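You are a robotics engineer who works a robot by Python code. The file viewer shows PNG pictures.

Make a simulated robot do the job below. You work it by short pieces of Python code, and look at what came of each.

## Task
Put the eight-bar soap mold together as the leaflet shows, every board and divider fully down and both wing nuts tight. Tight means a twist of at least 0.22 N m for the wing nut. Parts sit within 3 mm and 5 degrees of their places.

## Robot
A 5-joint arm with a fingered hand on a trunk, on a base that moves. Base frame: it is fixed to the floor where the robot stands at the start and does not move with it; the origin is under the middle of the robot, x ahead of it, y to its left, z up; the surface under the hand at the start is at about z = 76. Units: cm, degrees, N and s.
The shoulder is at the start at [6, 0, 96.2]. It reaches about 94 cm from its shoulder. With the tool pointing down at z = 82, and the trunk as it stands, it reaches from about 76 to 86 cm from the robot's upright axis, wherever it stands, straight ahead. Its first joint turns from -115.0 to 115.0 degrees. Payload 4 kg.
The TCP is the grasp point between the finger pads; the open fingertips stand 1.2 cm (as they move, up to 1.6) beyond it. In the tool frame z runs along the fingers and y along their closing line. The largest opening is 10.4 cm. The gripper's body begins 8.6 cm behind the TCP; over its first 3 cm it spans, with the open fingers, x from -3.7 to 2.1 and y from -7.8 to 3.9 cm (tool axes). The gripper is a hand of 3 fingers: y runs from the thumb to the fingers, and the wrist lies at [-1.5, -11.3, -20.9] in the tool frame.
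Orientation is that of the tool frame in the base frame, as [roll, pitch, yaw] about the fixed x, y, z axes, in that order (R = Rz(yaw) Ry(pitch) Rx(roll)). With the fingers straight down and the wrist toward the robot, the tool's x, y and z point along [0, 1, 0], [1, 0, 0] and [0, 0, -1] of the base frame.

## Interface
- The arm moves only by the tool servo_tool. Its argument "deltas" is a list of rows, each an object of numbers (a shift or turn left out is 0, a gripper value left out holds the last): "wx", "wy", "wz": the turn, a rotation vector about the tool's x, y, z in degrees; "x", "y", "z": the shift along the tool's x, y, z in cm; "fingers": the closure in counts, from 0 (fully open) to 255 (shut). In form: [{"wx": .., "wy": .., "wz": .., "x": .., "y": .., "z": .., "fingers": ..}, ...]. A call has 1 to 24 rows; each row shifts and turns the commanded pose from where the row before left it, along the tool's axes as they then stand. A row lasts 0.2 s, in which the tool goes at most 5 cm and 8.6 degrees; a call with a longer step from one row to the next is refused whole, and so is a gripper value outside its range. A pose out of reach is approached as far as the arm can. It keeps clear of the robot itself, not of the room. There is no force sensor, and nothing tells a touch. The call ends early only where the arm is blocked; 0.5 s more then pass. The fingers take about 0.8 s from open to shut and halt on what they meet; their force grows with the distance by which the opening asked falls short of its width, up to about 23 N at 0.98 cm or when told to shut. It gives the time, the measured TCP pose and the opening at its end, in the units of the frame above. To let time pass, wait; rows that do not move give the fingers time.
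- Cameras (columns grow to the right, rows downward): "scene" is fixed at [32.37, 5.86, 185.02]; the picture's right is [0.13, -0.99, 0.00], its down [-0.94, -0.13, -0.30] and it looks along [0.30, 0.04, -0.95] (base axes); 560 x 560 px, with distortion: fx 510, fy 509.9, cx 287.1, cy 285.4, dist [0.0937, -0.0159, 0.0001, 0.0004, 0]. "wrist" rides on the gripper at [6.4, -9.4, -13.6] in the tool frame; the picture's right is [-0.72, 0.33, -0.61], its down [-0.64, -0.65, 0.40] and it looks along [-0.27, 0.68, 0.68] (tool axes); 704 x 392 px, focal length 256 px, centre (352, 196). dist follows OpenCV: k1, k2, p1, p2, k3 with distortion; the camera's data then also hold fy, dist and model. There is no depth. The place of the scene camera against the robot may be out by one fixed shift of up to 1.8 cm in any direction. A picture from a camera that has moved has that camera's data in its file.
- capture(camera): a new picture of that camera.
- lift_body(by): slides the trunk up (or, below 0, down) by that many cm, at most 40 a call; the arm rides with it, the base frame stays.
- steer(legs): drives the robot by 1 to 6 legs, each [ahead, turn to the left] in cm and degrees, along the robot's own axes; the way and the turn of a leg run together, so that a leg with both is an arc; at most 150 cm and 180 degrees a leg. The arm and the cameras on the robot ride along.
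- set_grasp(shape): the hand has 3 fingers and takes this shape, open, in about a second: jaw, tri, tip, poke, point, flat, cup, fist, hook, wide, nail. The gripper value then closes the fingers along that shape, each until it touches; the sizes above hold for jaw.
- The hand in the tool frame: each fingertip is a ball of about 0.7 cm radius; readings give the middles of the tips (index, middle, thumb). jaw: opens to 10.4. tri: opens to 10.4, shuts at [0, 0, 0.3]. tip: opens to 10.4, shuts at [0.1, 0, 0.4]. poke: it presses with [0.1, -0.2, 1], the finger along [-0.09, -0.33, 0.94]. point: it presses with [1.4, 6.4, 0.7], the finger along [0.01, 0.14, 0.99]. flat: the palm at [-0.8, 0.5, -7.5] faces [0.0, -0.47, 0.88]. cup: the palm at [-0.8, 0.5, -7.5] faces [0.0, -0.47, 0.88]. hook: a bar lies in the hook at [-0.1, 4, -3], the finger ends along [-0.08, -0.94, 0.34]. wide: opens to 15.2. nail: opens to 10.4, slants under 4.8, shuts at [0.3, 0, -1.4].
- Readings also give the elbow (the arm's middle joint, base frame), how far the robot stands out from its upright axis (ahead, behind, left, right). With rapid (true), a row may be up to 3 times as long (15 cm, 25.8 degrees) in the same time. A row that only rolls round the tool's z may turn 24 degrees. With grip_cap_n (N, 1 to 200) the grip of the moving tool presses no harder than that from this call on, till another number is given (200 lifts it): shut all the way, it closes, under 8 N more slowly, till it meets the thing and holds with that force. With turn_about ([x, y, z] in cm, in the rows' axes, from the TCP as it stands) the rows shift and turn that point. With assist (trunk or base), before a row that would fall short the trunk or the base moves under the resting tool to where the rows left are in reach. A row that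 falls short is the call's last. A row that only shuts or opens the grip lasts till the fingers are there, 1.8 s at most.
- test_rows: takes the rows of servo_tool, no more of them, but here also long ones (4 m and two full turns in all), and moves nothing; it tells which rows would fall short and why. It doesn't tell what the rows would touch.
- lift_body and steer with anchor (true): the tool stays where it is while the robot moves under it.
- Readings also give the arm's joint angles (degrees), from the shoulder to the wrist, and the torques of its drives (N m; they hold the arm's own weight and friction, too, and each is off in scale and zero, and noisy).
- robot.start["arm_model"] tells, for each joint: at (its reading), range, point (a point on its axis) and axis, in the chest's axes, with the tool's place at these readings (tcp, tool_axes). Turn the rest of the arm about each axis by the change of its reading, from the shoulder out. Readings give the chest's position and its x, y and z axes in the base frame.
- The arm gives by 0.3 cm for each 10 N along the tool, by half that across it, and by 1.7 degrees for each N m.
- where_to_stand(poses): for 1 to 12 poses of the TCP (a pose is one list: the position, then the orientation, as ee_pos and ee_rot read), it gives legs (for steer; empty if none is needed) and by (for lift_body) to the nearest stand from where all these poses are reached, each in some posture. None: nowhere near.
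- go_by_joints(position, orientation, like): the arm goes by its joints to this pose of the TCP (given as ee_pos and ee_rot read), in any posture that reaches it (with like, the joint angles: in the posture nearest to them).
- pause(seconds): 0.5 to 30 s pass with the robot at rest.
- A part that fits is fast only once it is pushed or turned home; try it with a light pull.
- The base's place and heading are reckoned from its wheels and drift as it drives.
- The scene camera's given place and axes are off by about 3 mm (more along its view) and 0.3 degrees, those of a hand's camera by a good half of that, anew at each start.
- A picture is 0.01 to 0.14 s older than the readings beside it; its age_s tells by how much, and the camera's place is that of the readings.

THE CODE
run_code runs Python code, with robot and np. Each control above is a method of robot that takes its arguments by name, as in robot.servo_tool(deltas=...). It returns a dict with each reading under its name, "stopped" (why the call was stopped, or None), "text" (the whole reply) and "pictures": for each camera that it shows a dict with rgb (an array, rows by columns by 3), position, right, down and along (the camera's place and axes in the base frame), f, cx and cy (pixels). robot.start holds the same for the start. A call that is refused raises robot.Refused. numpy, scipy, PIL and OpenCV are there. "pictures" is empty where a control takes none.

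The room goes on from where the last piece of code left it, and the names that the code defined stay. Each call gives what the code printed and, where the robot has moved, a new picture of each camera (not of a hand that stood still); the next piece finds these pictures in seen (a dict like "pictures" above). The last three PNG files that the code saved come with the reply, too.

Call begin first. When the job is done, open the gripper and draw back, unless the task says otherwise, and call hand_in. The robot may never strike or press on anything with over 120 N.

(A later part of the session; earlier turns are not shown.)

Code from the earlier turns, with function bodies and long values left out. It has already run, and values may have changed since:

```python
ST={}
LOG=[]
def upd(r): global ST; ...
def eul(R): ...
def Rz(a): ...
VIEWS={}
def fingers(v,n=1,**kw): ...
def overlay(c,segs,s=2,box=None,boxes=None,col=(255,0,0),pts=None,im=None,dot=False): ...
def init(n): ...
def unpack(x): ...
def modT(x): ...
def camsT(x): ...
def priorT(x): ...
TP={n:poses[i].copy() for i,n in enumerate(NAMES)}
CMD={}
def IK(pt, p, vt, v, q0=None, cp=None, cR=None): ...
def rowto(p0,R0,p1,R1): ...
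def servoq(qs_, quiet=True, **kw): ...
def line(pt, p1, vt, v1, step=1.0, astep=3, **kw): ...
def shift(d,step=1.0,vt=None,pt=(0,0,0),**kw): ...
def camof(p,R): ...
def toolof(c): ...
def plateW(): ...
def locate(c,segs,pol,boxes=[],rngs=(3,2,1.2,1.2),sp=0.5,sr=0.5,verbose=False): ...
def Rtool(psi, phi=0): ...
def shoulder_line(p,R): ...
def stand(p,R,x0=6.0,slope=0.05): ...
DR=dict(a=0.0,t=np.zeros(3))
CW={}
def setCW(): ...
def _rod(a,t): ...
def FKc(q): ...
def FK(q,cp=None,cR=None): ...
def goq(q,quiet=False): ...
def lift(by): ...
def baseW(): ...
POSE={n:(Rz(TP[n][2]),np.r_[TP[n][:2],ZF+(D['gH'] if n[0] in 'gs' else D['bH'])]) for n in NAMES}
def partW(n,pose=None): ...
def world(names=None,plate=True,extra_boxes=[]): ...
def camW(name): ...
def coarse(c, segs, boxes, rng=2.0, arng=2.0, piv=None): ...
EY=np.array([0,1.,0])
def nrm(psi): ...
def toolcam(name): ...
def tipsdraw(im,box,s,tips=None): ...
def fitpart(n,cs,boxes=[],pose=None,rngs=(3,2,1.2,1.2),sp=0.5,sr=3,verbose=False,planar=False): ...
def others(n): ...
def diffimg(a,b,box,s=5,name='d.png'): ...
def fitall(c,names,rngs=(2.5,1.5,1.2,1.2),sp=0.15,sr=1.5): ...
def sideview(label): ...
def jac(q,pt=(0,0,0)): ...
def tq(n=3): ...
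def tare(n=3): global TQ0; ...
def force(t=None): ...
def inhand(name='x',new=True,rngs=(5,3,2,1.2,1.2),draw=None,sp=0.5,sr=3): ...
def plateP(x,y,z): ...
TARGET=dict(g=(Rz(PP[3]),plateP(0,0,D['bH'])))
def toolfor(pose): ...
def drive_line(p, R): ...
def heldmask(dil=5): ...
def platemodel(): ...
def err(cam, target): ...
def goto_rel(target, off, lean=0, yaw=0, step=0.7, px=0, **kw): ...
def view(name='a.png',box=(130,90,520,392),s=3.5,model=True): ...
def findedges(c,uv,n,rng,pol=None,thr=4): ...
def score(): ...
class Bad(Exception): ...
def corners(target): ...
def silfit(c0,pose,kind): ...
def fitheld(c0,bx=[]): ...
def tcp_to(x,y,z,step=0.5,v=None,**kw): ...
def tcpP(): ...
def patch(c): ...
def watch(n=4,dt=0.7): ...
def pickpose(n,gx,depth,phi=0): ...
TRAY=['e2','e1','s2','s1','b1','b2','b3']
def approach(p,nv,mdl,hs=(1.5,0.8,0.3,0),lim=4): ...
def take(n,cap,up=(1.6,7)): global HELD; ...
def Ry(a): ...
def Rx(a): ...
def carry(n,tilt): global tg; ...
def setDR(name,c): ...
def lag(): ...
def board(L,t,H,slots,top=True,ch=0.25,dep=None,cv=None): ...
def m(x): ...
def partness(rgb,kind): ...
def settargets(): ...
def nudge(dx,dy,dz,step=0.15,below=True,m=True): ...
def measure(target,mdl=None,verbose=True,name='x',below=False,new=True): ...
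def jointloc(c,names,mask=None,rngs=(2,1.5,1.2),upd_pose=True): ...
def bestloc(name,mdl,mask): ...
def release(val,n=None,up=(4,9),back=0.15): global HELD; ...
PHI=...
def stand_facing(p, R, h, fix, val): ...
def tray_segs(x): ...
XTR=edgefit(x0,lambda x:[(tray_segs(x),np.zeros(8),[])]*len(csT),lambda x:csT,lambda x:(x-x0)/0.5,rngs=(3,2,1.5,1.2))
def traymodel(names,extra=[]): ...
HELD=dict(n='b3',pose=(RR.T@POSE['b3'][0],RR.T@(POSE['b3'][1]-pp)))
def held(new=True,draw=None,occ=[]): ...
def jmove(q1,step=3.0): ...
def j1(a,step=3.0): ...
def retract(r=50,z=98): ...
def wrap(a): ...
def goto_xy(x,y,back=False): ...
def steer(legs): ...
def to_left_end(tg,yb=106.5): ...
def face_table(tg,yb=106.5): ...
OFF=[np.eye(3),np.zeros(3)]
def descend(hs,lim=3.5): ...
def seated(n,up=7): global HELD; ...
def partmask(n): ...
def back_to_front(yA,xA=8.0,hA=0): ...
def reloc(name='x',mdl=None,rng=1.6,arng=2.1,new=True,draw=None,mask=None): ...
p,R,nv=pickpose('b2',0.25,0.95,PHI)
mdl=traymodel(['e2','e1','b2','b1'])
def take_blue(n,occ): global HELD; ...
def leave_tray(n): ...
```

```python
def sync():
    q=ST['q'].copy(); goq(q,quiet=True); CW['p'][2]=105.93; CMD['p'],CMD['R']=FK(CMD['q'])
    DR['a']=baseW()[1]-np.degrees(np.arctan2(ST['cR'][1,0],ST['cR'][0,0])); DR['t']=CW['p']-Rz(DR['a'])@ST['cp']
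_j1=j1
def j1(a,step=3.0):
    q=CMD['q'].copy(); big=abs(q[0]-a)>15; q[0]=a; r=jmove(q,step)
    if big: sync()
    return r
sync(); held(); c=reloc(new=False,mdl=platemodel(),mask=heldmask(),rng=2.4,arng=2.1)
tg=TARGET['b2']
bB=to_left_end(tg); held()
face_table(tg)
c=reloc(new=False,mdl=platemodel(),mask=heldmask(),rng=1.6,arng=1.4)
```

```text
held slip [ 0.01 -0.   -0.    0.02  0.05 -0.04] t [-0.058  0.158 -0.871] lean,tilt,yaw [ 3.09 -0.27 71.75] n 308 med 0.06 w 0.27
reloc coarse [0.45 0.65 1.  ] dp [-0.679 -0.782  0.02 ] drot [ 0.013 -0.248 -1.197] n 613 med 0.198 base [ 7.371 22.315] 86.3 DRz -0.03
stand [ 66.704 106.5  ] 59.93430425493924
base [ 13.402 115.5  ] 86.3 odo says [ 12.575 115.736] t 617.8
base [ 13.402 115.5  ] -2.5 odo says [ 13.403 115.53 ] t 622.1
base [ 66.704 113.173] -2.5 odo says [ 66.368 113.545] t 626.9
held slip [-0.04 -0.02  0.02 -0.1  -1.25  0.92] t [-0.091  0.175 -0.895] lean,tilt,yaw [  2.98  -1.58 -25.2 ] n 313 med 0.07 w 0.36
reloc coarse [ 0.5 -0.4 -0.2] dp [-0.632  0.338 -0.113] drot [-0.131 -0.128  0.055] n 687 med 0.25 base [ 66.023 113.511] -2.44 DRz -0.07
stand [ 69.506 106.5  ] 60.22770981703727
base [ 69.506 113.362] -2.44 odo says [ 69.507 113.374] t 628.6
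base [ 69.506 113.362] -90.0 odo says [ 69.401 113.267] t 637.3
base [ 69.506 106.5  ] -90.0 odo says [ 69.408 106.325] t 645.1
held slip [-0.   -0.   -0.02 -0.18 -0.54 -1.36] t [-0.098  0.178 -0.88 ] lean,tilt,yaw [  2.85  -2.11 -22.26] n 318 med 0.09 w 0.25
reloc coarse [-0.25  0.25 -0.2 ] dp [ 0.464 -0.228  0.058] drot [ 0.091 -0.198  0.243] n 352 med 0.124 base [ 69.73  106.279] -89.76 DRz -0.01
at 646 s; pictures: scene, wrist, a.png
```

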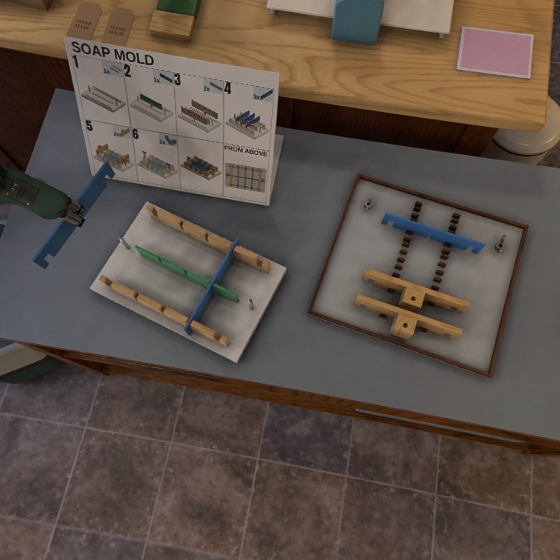

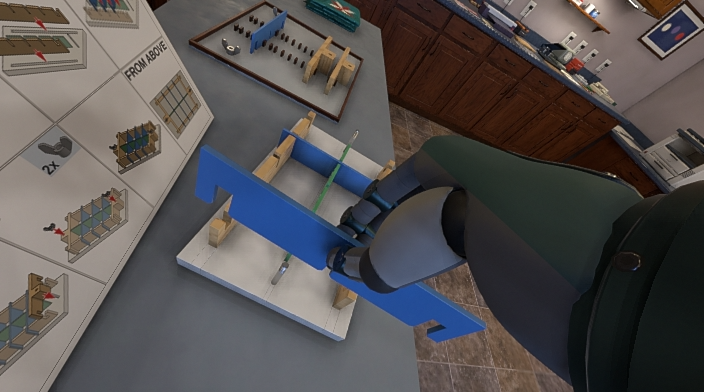

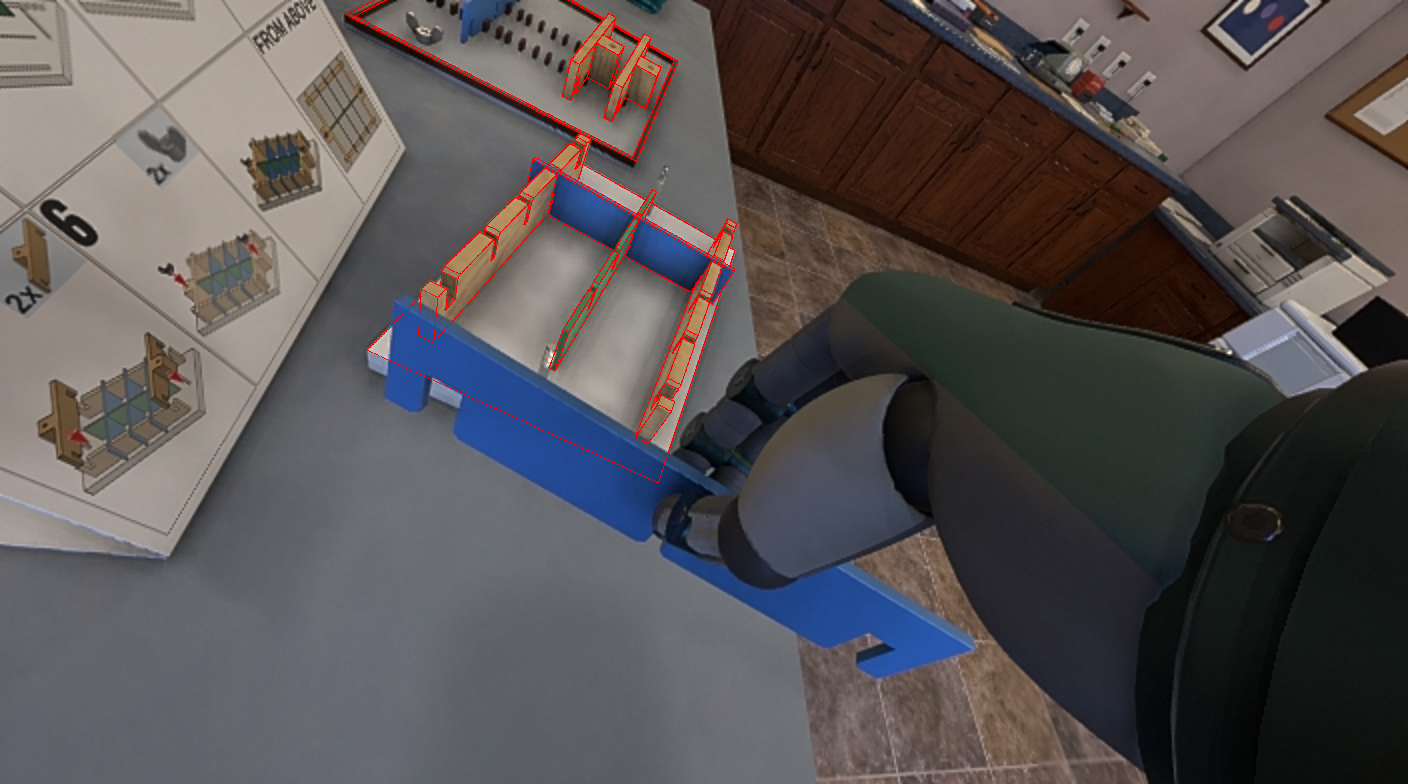

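```python
def hover(h=7):
    Rh,th=HELD['pose']; OFF[:]=[np.eye(3),np.zeros(3)]
    line(th,tg[1]+[0,0,11],Rh[:,1],tg[0][:,1],step=1.2); print(CMD['q'])
    held(); c=reloc(new=False,mdl=platemodel(),mask=heldmask(),rng=0.6,arng=0.7)
    measure(tg,new=False); corners(tg); print(stand_facing(*toolfor(tg),baseW()[1],1,baseW()[0][1]))
    goto_rel(tg,[0,0,h],step=0.8); measure(tg); corners(tg)
hover(); view(box=(20,50,500,392),s=3)
```

```text
[ 6.446 38.891  0.    85.626  0.    13.803 16.019]
held slip [-0.01  0.01  0.01  0.06 -0.19 -0.09] t [-0.107  0.169 -0.892] lean,tilt,yaw [  0.06   0.7  -19.19] n 320 med 0.15 w 0.25
reloc coarse [-0.2  0.  -0.2] dp [ 0.086  0.11  -0.009] drot [-0.189 -0.145  0.109] n 518 med 0.166 base [ 69.673 106.399] -89.65 DRz 0.19
bottom [ 0.003  0.142 11.025] rot [-0.039  0.582 -0.021] | slip [-0.  0.  0. -0. -0.  0.] n 320 537 med 0.15 0.14 tool d [0.02 0.   0.03]
   corners +x [ 0.002  0.138 10.912]  -x [ 0.003  0.146 11.138]
(array([ 68.673, 106.399]), np.float64(60.18114293810586))
bottom [ 0.007 -0.063  6.957] rot [ 0.537  0.92  -0.11 ] | slip [ 0.03 -0.02 -0.04  0.12  0.18 -0.12] n 310 605 med 0.17 0.11 tool d [ 0.02 -0.08  0.02]
   corners +x [ 0.006 -0.084  6.778]  -x [ 0.009 -0.042  7.135]
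at 652 s; pictures: scene, wrist, a.png
```

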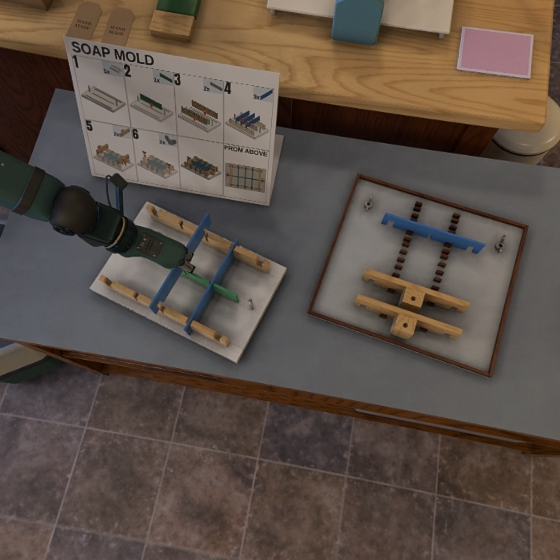

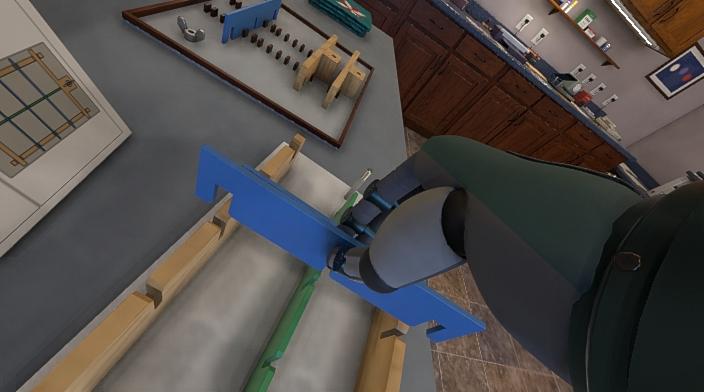

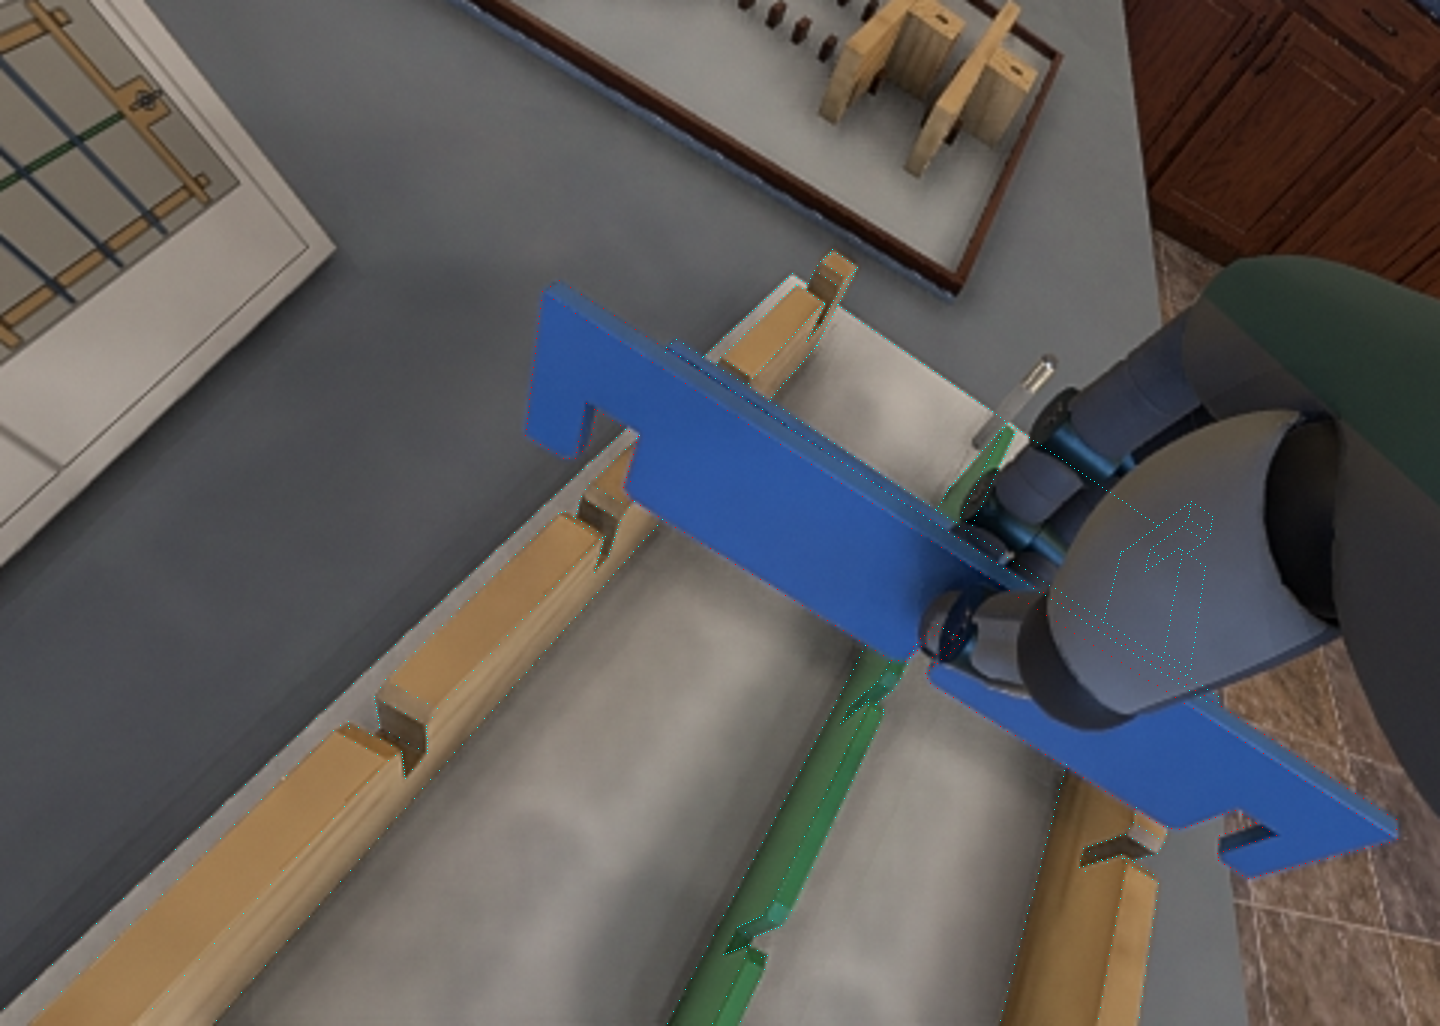

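```python
tare(2)
descend((5.4,4.5,3.4,2.8,2.45))
view(box=(20,50,500,392),s=3)
```

```text
bottom [0.016 0.035 5.403] rot [ 0.139  0.837 -0.241] | slip [ 0.02 -0.01 -0.    0.07  0.02 -0.07] n 316 649 med 0.12 0.10 tool d [ 0.02 -0.05  0.03]
   corners +x [ 0.015 -0.011  5.241]  -x [0.018 0.082 5.565]
   F [ 0.018 -0.178 -0.135]
bottom [0.015 0.014 4.479] rot [-0.112  1.263  0.293] | slip [ 0.    0.01  0.01 -0.06  0.01 -0.01] n 316 660 med 0.12 0.10 tool d [ 0.05 -0.03 -0.  ]
   corners +x [0.012 0.071 4.234]  -x [ 0.017 -0.042  4.724]
   F [ 0.08  -0.412 -0.381]
bottom [-0.007 -0.061  3.441] rot [-0.23   0.841  0.132] | slip [-0.03  0.01  0.01 -0.15 -0.17  0.15] n 300 636 med 0.10 0.10 tool d [ 0.05 -0.09  0.02]
   corners +x [-0.008 -0.036  3.278]  -x [-0.005 -0.087  3.604]
   F [ 0.25  -0.844 -0.876]
bottom [-0.006  0.027  2.839] rot [-0.084  0.711 -0.19 ] | slip [-0.   -0.   -0.   -0.05  0.12  0.04] n 291 629 med 0.08 0.11 tool d [ 0.05 -0.05  0.06]
   corners +x [-0.007 -0.01   2.701]  -x [-0.005  0.064  2.976]
   F [ 0.195 -0.52  -0.588]
bottom [0.013 0.015 2.421] rot [-0.116  0.302  0.042] | slip [-0.03  0.    0.   -0.02 -0.43  0.24] n 281 660 med 0.06 0.15 tool d [ 0.05 -0.03  0.03]
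   corners +x [0.013 0.023 2.362]  -x [0.013 0.006 2.48 ]
   F [-0.109 -0.742 -0.588]
at 660 s; pictures: scene, wrist, a.png
```

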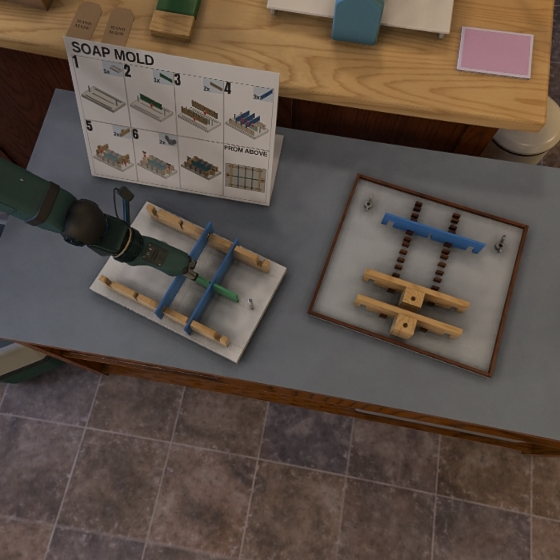

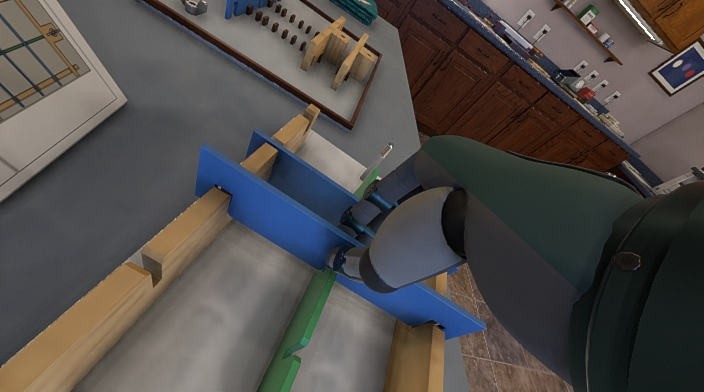

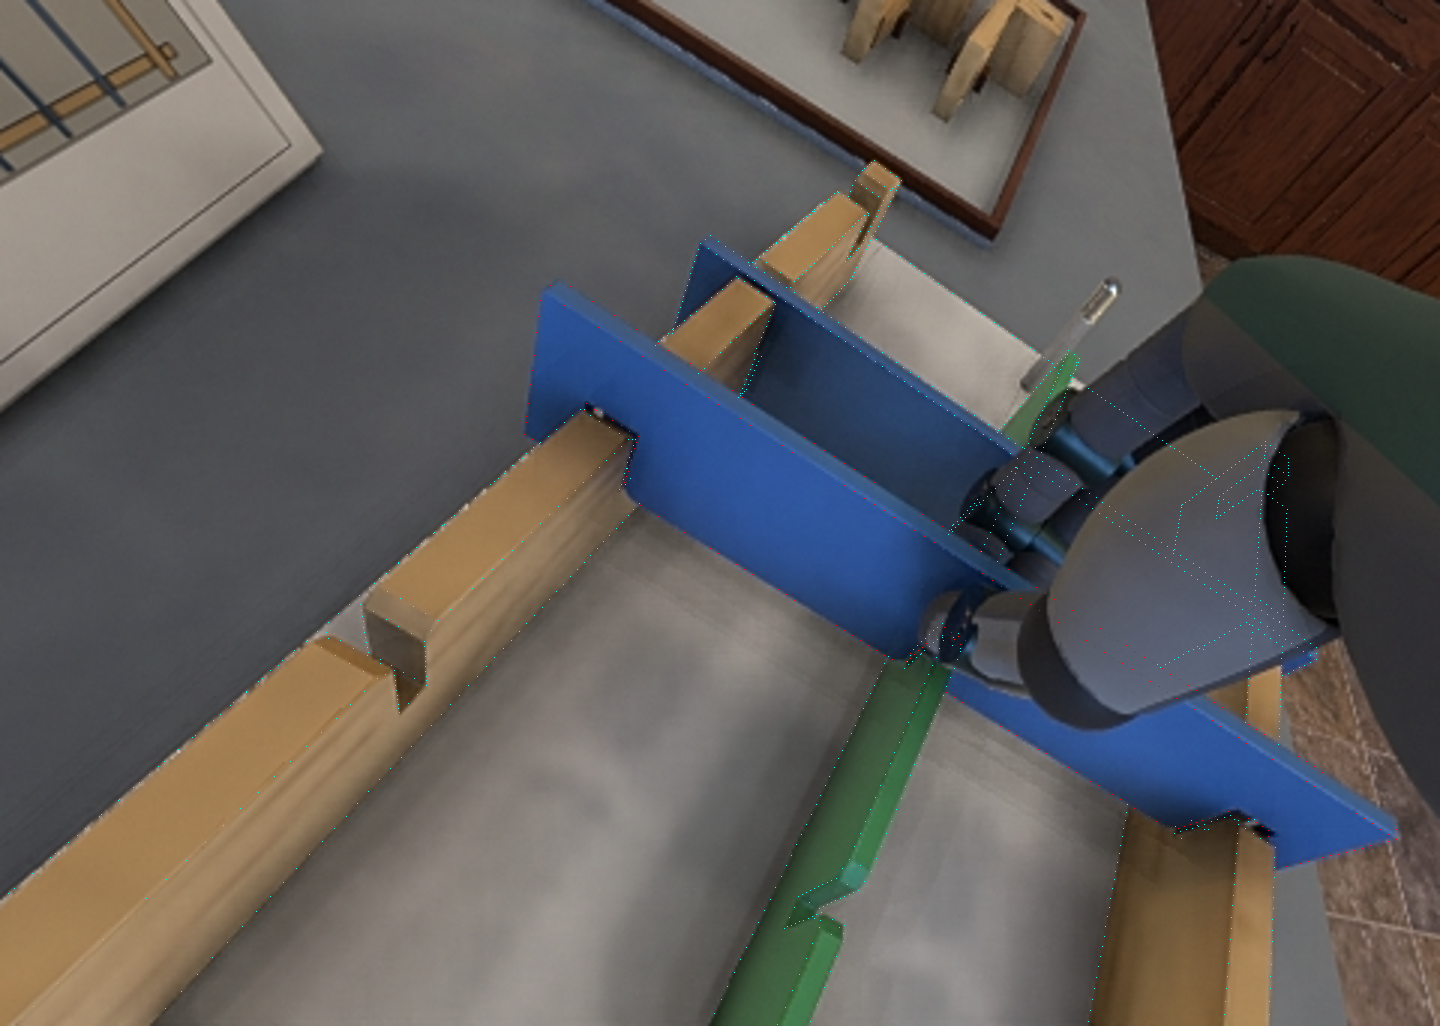

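```python
fingers(236,3,grip_cap_n=200); print(ST['w']); fingers(215,2)
x=seated('b2')
```

```text
0.87
reloc coarse [ 0.05 -0.1   0.2 ] dp [ 0.082 -0.109  0.109] drot [ 0.177 -0.014 -0.325] n 600 med 0.122 base [ 70.18 106.26] -89.97 DRz 0.06
b2 against its place [-0.003  0.059 -0.019 -0.552  0.19  -0.138] 268 0.06566569390384762
at 665 s; pictures: scene, wrist, a.png
```

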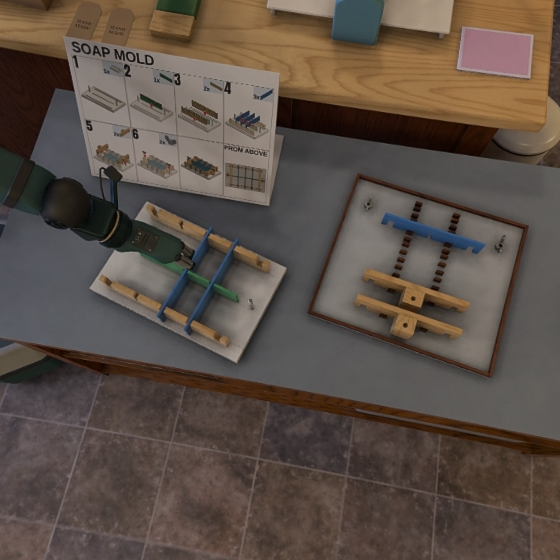

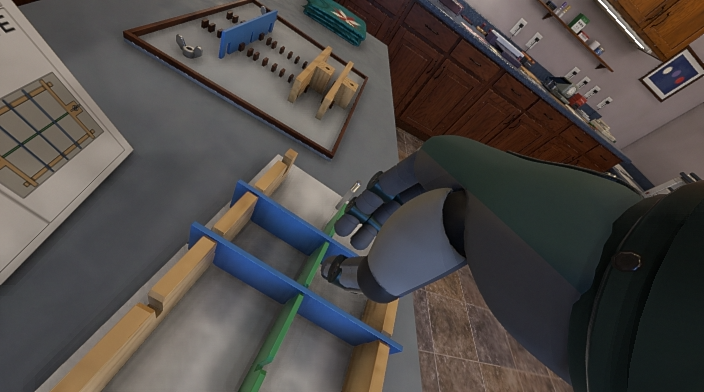

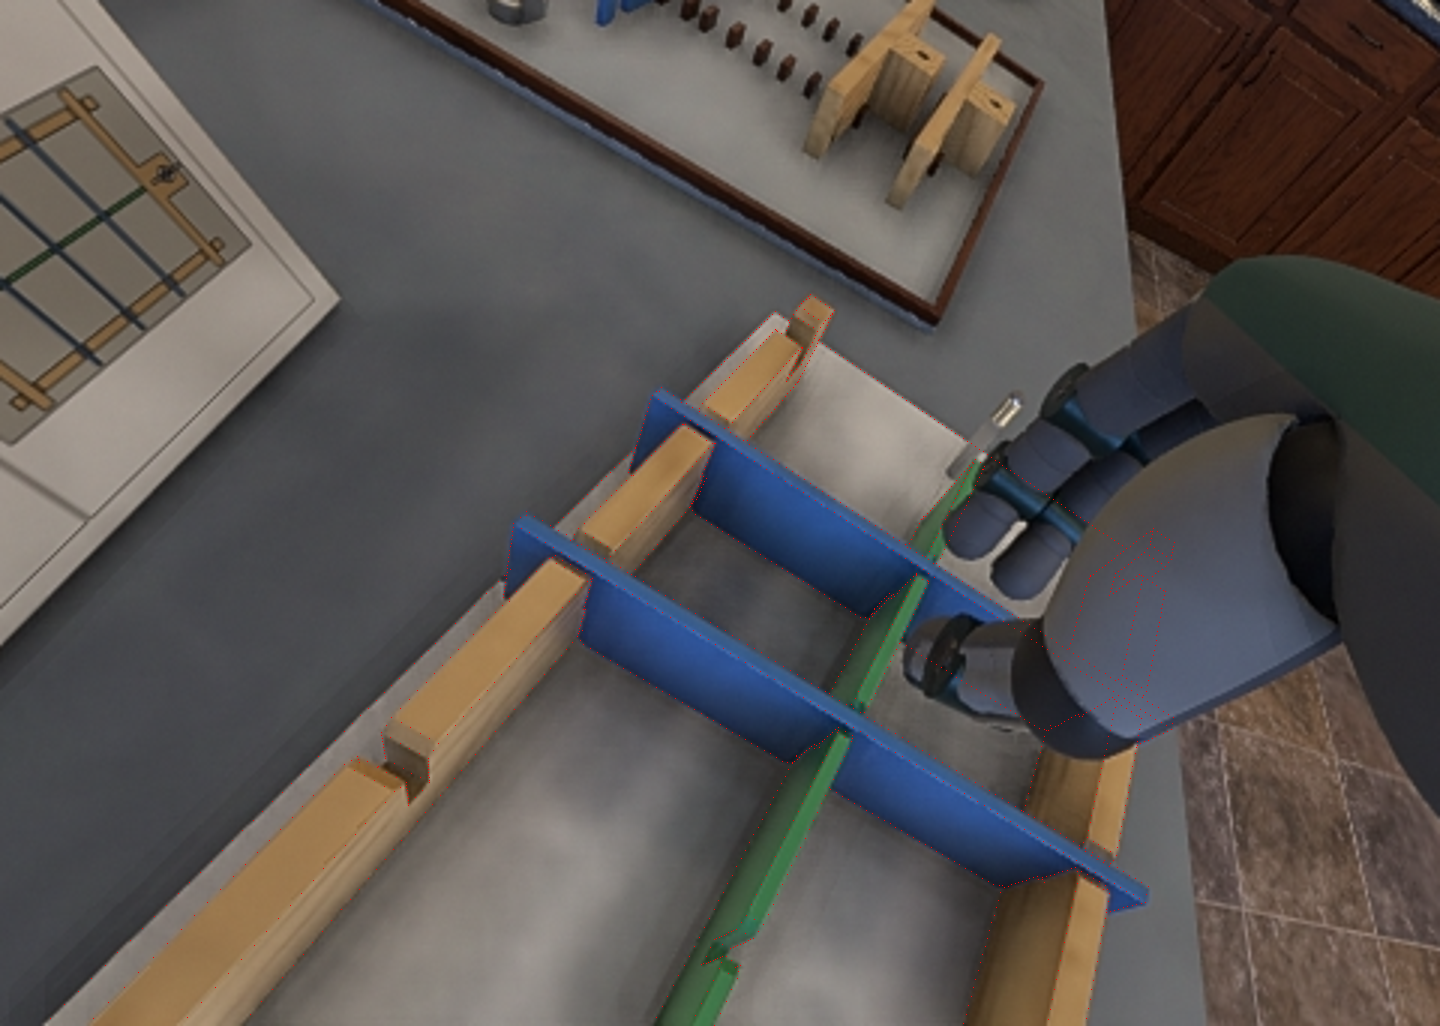

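```python
POSE['b1']=(Rz(TP['b1'][2]),np.r_[TP['b1'][:2],POSE['e1'][1][2]])
p,R,nv=pickpose('b1',0.25,0.95,14.5); bA,r=stand_facing(p,R,0,0,8.0); print(bA,r)
back_to_front(bA[1])
j1(-5,4.2)
line([0,0,0],p+[0,0,9],EY,nv,step=2.5)
c=reloc(mdl=traymodel(['e2','e1']),rng=2.0); print(eul(CMD['R']))
best=None
for ln in (-7,0,7):
    p0=(POSE['b1'][0]@Rx(ln),POSE['b1'][1]+POSE['b1'][0]@[0,-ln*0.08,0])
    pose,x=fitpart('b1',[dict(c,kind='b')],[],pose=p0,sp=0.15,sr=2); sc=score(); print(ln,sc,eul(pose[0]),POSE['b1'][0].T@(pose[1]-POSE['b1'][1]))
    if best is None or sc>best[0]: best=(sc,pose)
b1pose=best[1]
S,B=partW('b1',b1pose); overlay(c,np.concatenate([S,tray_segs(XTR)]),3,box=(20,130,500,392),boxes=B,dot=True).save('a.png')
VIEWS['nut4']=dict(VIEWS['x'],loc=c)
```

```text
[  8.    -29.939] 59.93329447366433
base [ 70.176 113.5  ] -89.97 odo says [ 69.785 113.546] t 669.2
base [ 70.176 113.5  ] -2.5 odo says [ 70.166 113.501] t 680.6
base [ 11.    116.084] -2.5 odo says [ 10.553 116.131] t 683.9
base [ 11.    116.084] 87.3 odo says [ 11.152 116.127] t 689.4
base [ 6.563 22.   ] 87.3 odo says [ 6.81  23.125] t 694.4
reloc coarse [ 1.3  -0.05  0.5 ] dp [-1.417  0.098 -0.017] drot [ 0.025 -0.277 -0.401] n 1068 med 0.216 base [ 5.105 22.451] 86.9 DRz -0.09
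front edge clearance 39.8503143267051 86.89858140305768
base [  2.266 -29.939] 86.9 odo says [  1.808 -29.155] t 698.1
base [  2.266 -29.939] 0.0 odo says [  2.266 -29.949] t 706.2
base [  8.    -29.939] 0.0 odo says [  7.995 -30.068] t 707.6
reloc coarse [-0.9 -0.  -0.2] dp [ 0.751 -0.109  0.093] drot [0.113 0.348 0.065] n 346 med 0.137 base [  8.763 -30.131] 0.06 DRz 0.12
[180.    -14.51   77.829]
-7 31.0 [-8.294  0.132 78.21 ] [ 0.017  0.651 -0.065]
0 103.0 [ 1.833  0.74  77.552] [ 0.064 -0.036  0.037]
7 268.0 [-0.322  0.137 77.75 ] [-0.032 -0.577 -0.109]
at 715 s; pictures: scene, wrist, a.png
```

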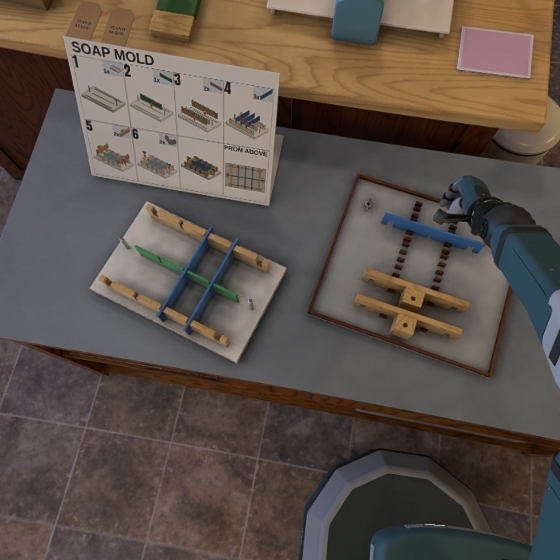

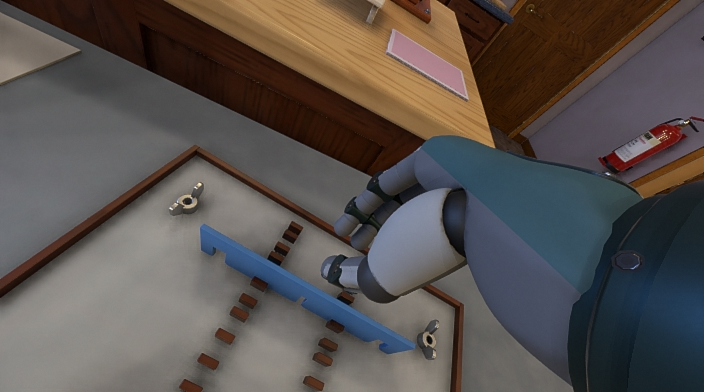

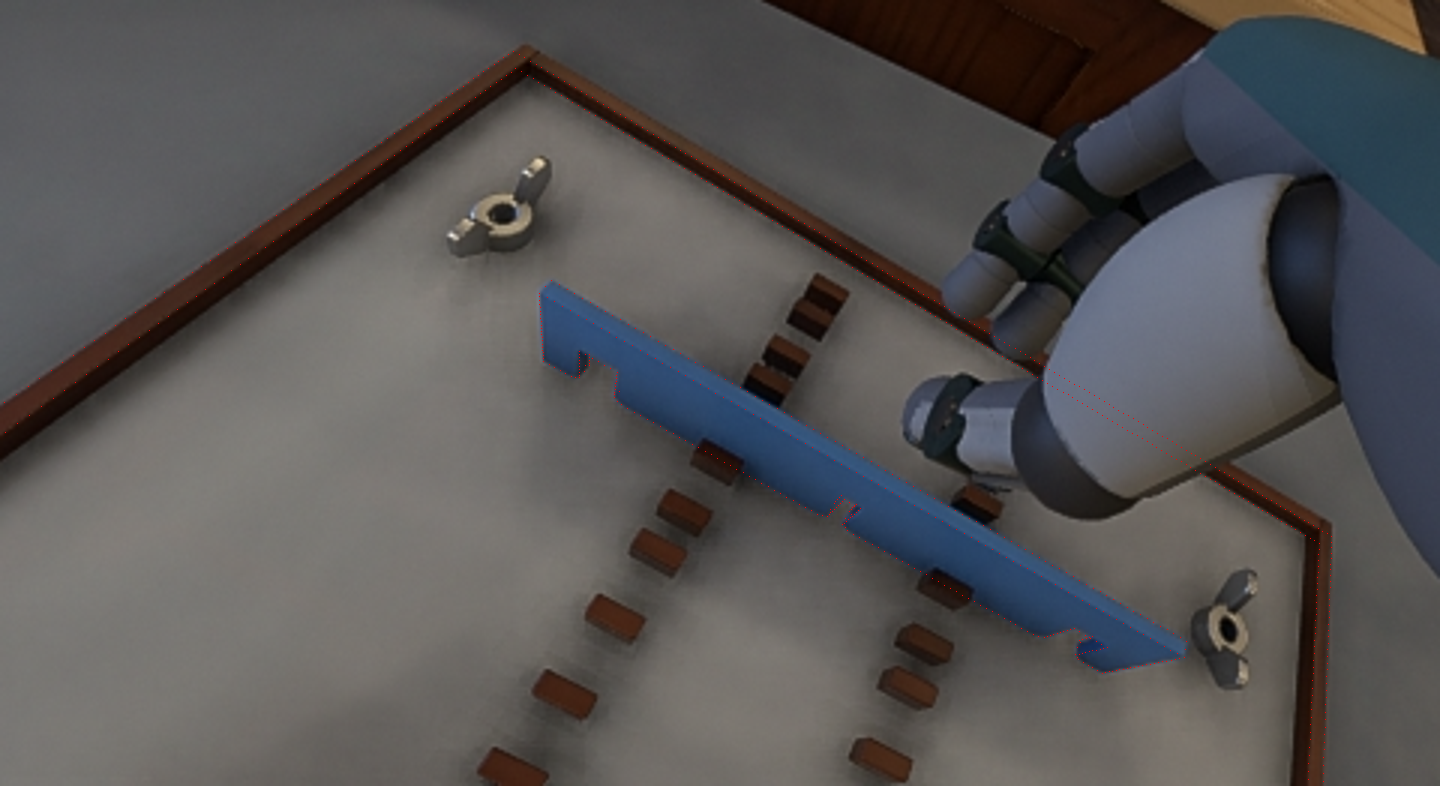

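```python
mdl=traymodel(['e2','e1','b1'])
c=reloc(mdl=mdl,rng=1.6,new=False,draw='b.png'); VIEWS['nut4']['loc']=c
pose,x=fitpart('b1',[dict(c,kind='b')],[],sp=0.15,sr=2); print(x,score())
assert abs(x[1])<0.15 and abs(x[3])<2.5
fingers(222,2); print(ST['w'])
c=approach(p,nv,mdl)
take_blue('b1',[])
```

```text
reloc coarse [ 0.6  -0.15 -0.  ] dp [-0.485  0.095  0.01 ] drot [0.182 0.685 0.046] n 593 med 0.123 base [  8.286 -30.095] 0.11 DRz 0.19
[-0.047 -0.031 -0.092 -0.013  0.113  0.043] 270.0
1.35
reloc coarse None dp [-0.076  0.335  0.352] drot [0.447 1.17  0.315] n 493 med 0.256 base [  8.267 -30.164] 0.43 DRz 0.55
1.5 [-0.628 -0.096  0.537]
0.8 [ 0.408 -0.003 -0.468]
0.3 [ 0.403  0.112 -0.528]
0 [ 0.615  0.131 -0.83 ]
w 0.18 [[0.54, 0.95, 0.24], [-1.07, 1.0, 0.37], [-0.05, -0.71, 0.35]]
held slip [ 0.21 -0.42  0.32  5.06 -0.71 -2.29] t [ 0.287  0.415 -1.238] lean,tilt,yaw [ 5.07 -0.6  75.45] n 320 med 0.11 w 0.12
held slip [ 0.01  0.   -0.01 -0.05  0.09 -0.03] t [ 0.294  0.414 -1.229] lean,tilt,yaw [ 5.02 -0.51 75.42] n 319 med 0.11 w 0.12
held slip [ 0.    0.01  0.   -0.06  0.01 -0.06] t [ 0.296  0.409 -1.23 ] lean,tilt,yaw [ 4.96 -0.49 75.36] n 321 med 0.11 w 0.12
at 733 s; pictures: scene, wrist, b.png, a.png
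```

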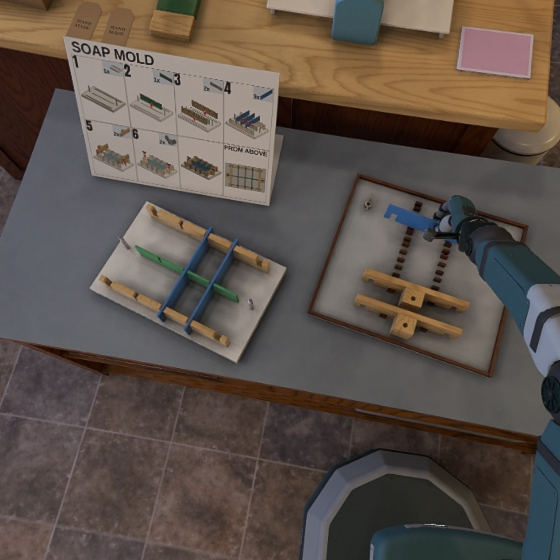

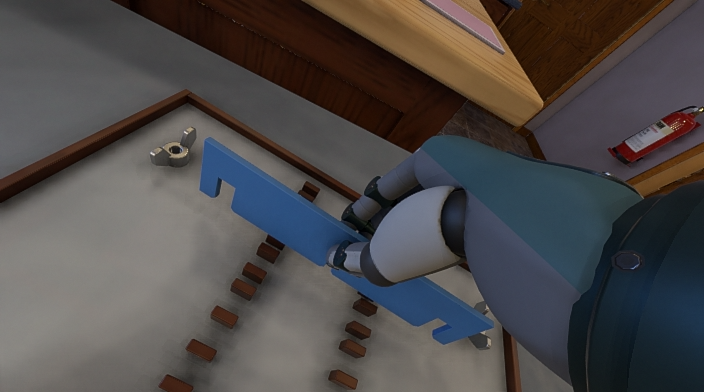

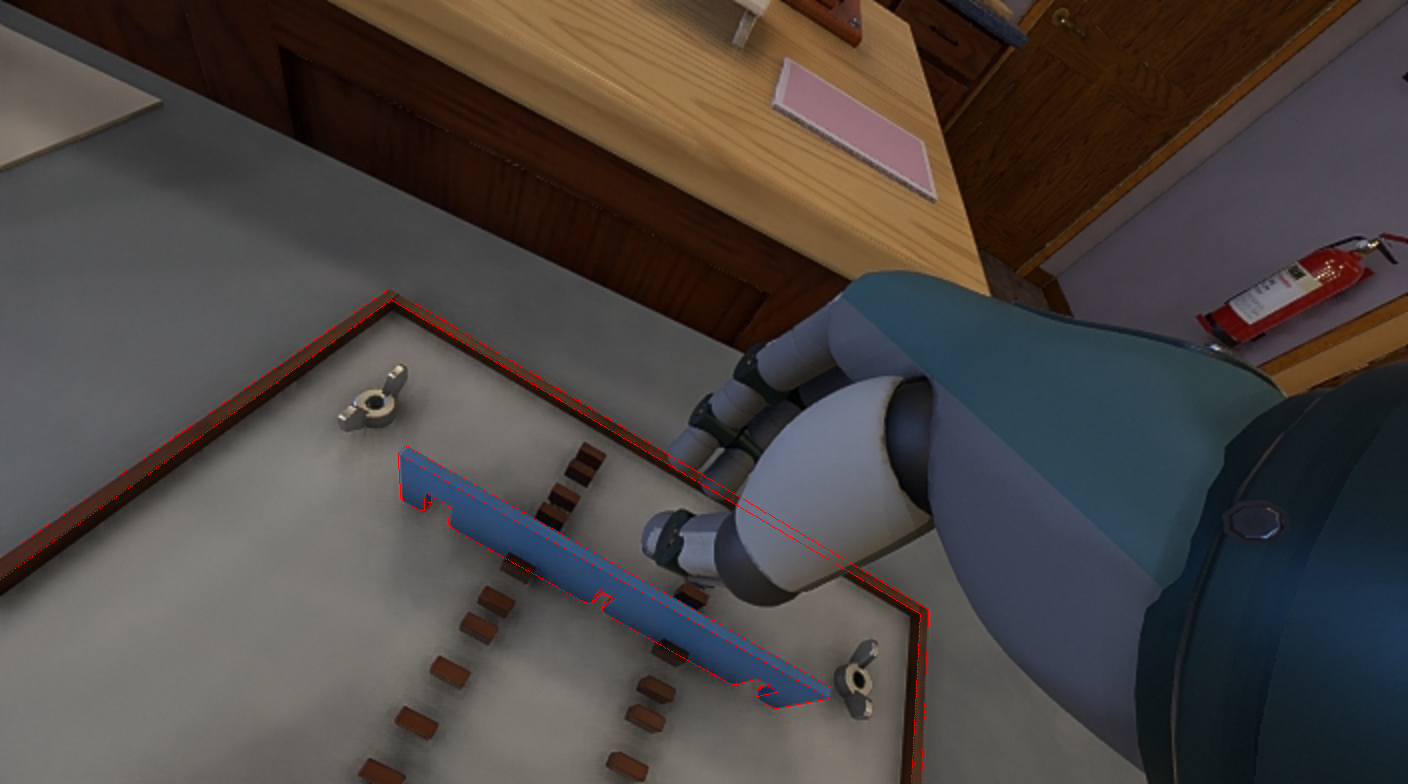

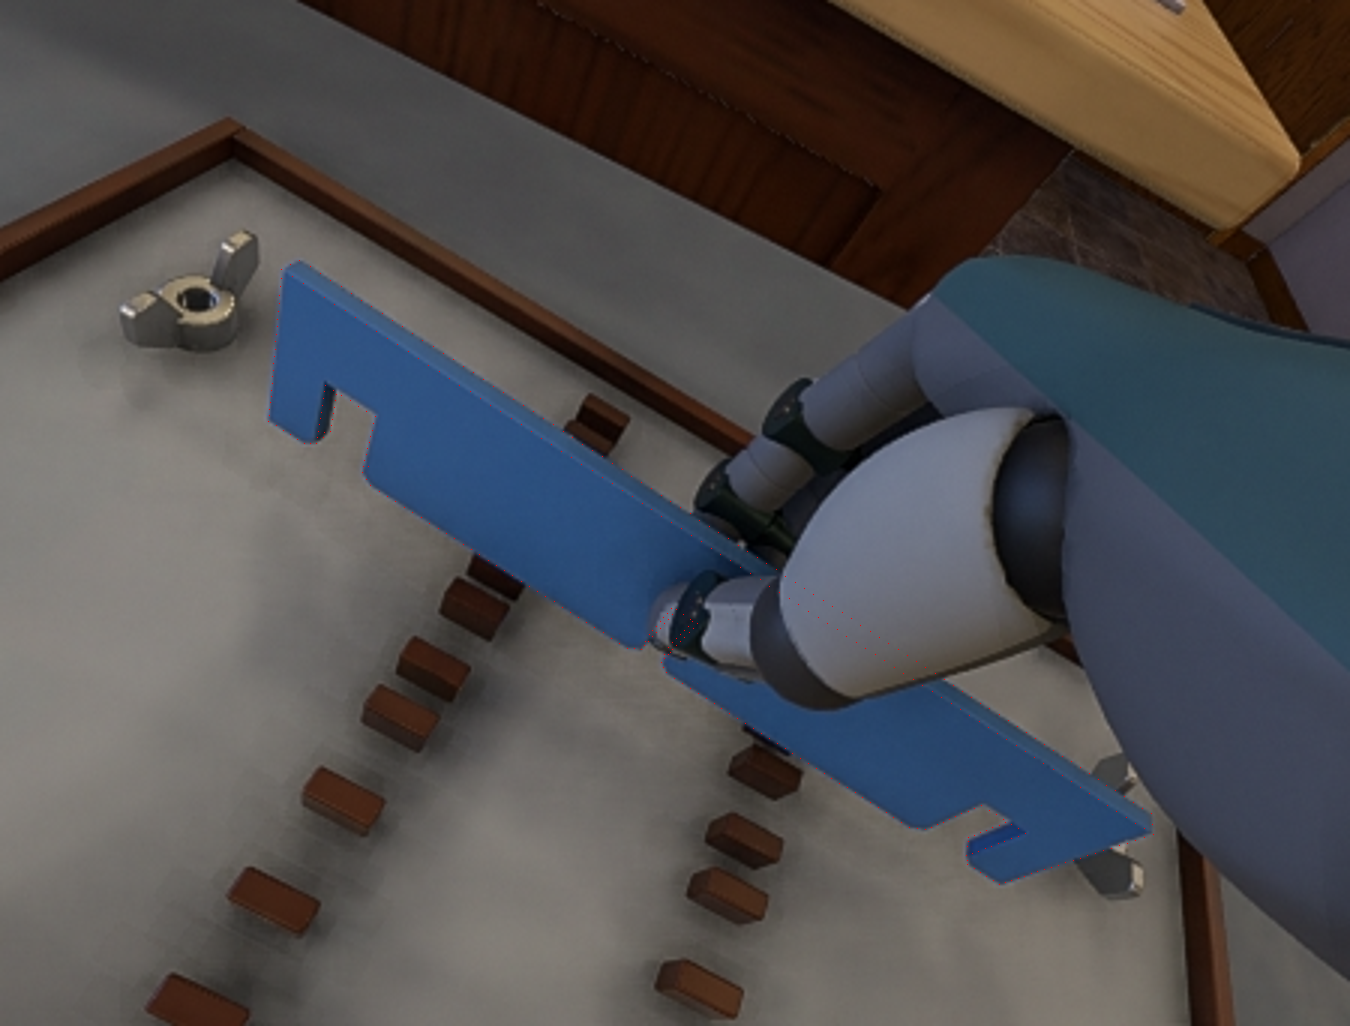

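```python
leave_tray('b1'); tg=TARGET['b1']; print(baseW(),CMD['q'])
```

```text
held slip [ 0.21 -0.2  -0.3  -1.11  2.   -2.6 ] t [ 0.414  0.588 -0.876] lean,tilt,yaw [ 3.82  1.7  72.08] n 283 med 0.15 w 0.13
base [  4.192 -30.194] 0.43 odo says [  4.317 -30.286] t 739.8
base [  4.192 -30.194] 87.3 odo says [  4.193 -30.184] t 749.2
held slip [-0.21  0.28  0.27 -0.79 -1.33  2.46] t [ 0.32   0.313 -1.205] lean,tilt,yaw [ 2.88  0.22 66.44] n 314 med 0.14 w 0.03
base [ 6.651 21.942] 87.3 odo says [ 6.298 21.089] t 758.3
held slip [ 0.04 -0.   -0.01 -0.11  0.19 -0.16] t [ 0.358  0.318 -1.185] lean,tilt,yaw [ 2.77  0.41 66.29] n 308 med 0.11 w 0.03
reloc coarse [-0.35  0.85  0.5 ] dp [ 0.35  -0.861  0.075] drot [ 0.065 -0.24  -0.642] n 732 med 0.238 base [ 6.931 21.649] 86.66 DRz -0.02
clearance at the corner 37.45273773346521
(array([ 6.931, 21.649]), np.float64(86.65752958137296)) [ 89.9   8.3   0.  124.3   0.    7.8  23.4]
at 759 s; pictures: scene, wrist
```

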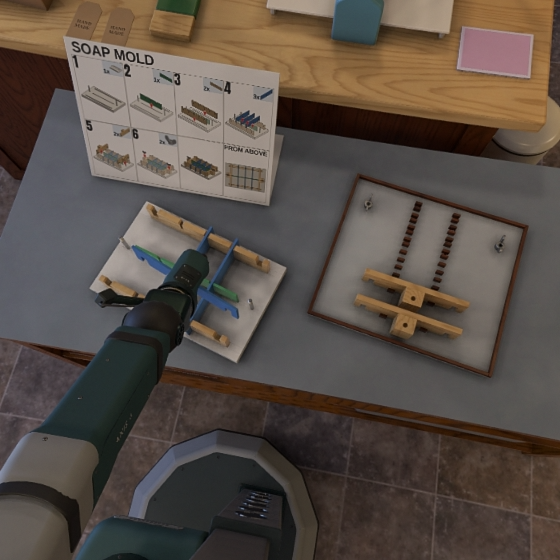

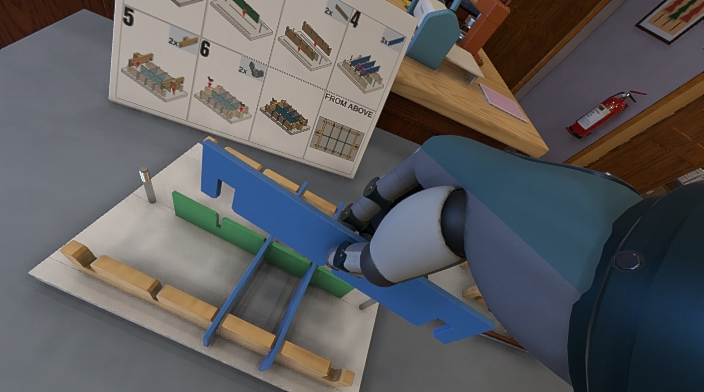

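```python
bB=to_left_end(tg); held(); face_table(tg); held(new=False,draw='b.png'); print(baseW(),CMD['q'])
```

```text
stand [ 62.27 106.5 ] 53.90605835582949
base [ 12.413 115.5  ] 86.66 odo says [ 12.608 115.99 ] t 763.8
base [ 12.413 115.5  ] -2.5 odo says [ 12.403 115.5  ] t 767.8
base [ 62.27  113.323] -2.5 odo says [ 62.525 113.306] t 772.2
held slip [ 0.01 -0.01  0.02 -0.25 -0.11 -0.25] t [ 0.369  0.33  -1.203] lean,tilt,yaw [  2.52   0.31 -30.87] n 317 med 0.09 w 0.0
reloc coarse [-0.9  -0.15 -0.4 ] dp [0.433 0.2   0.043] drot [ 0.018 -0.2    0.153] n 816 med 0.22 base [ 62.569 113.522] -2.35 DRz 0.05
stand [ 62.006 106.5  ] 53.973007475426684
base [ 62.006 113.545] -2.35 odo says [ 61.858 113.808] t 773.4
base [ 62.006 113.545] -90.0 odo says [ 61.985 113.536] t 782.5
base [ 62.006 106.5  ] -90.0 odo says [ 61.919 106.385] t 790.3
held slip [ 0.03 -0.03 -0.01 -0.24 -0.03  0.24] t [ 0.389  0.364 -1.184] lean,tilt,yaw [  2.21   0.17 -26.11] n 313 med 0.11 w 0.0
held slip [-0. -0. -0. -0. -0.  0.] t [ 0.389  0.364 -1.184] lean,tilt,yaw [  2.2    0.17 -26.11] n 312 med 0.11 w 0.0
(array([ 62.006, 106.5  ]), np.float64(-89.99999999999999)) [  4.9   8.1   0.  124.    0.    8.2  23.5]
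at 791 s; pictures: scene, wrist, a.png, b.png
```

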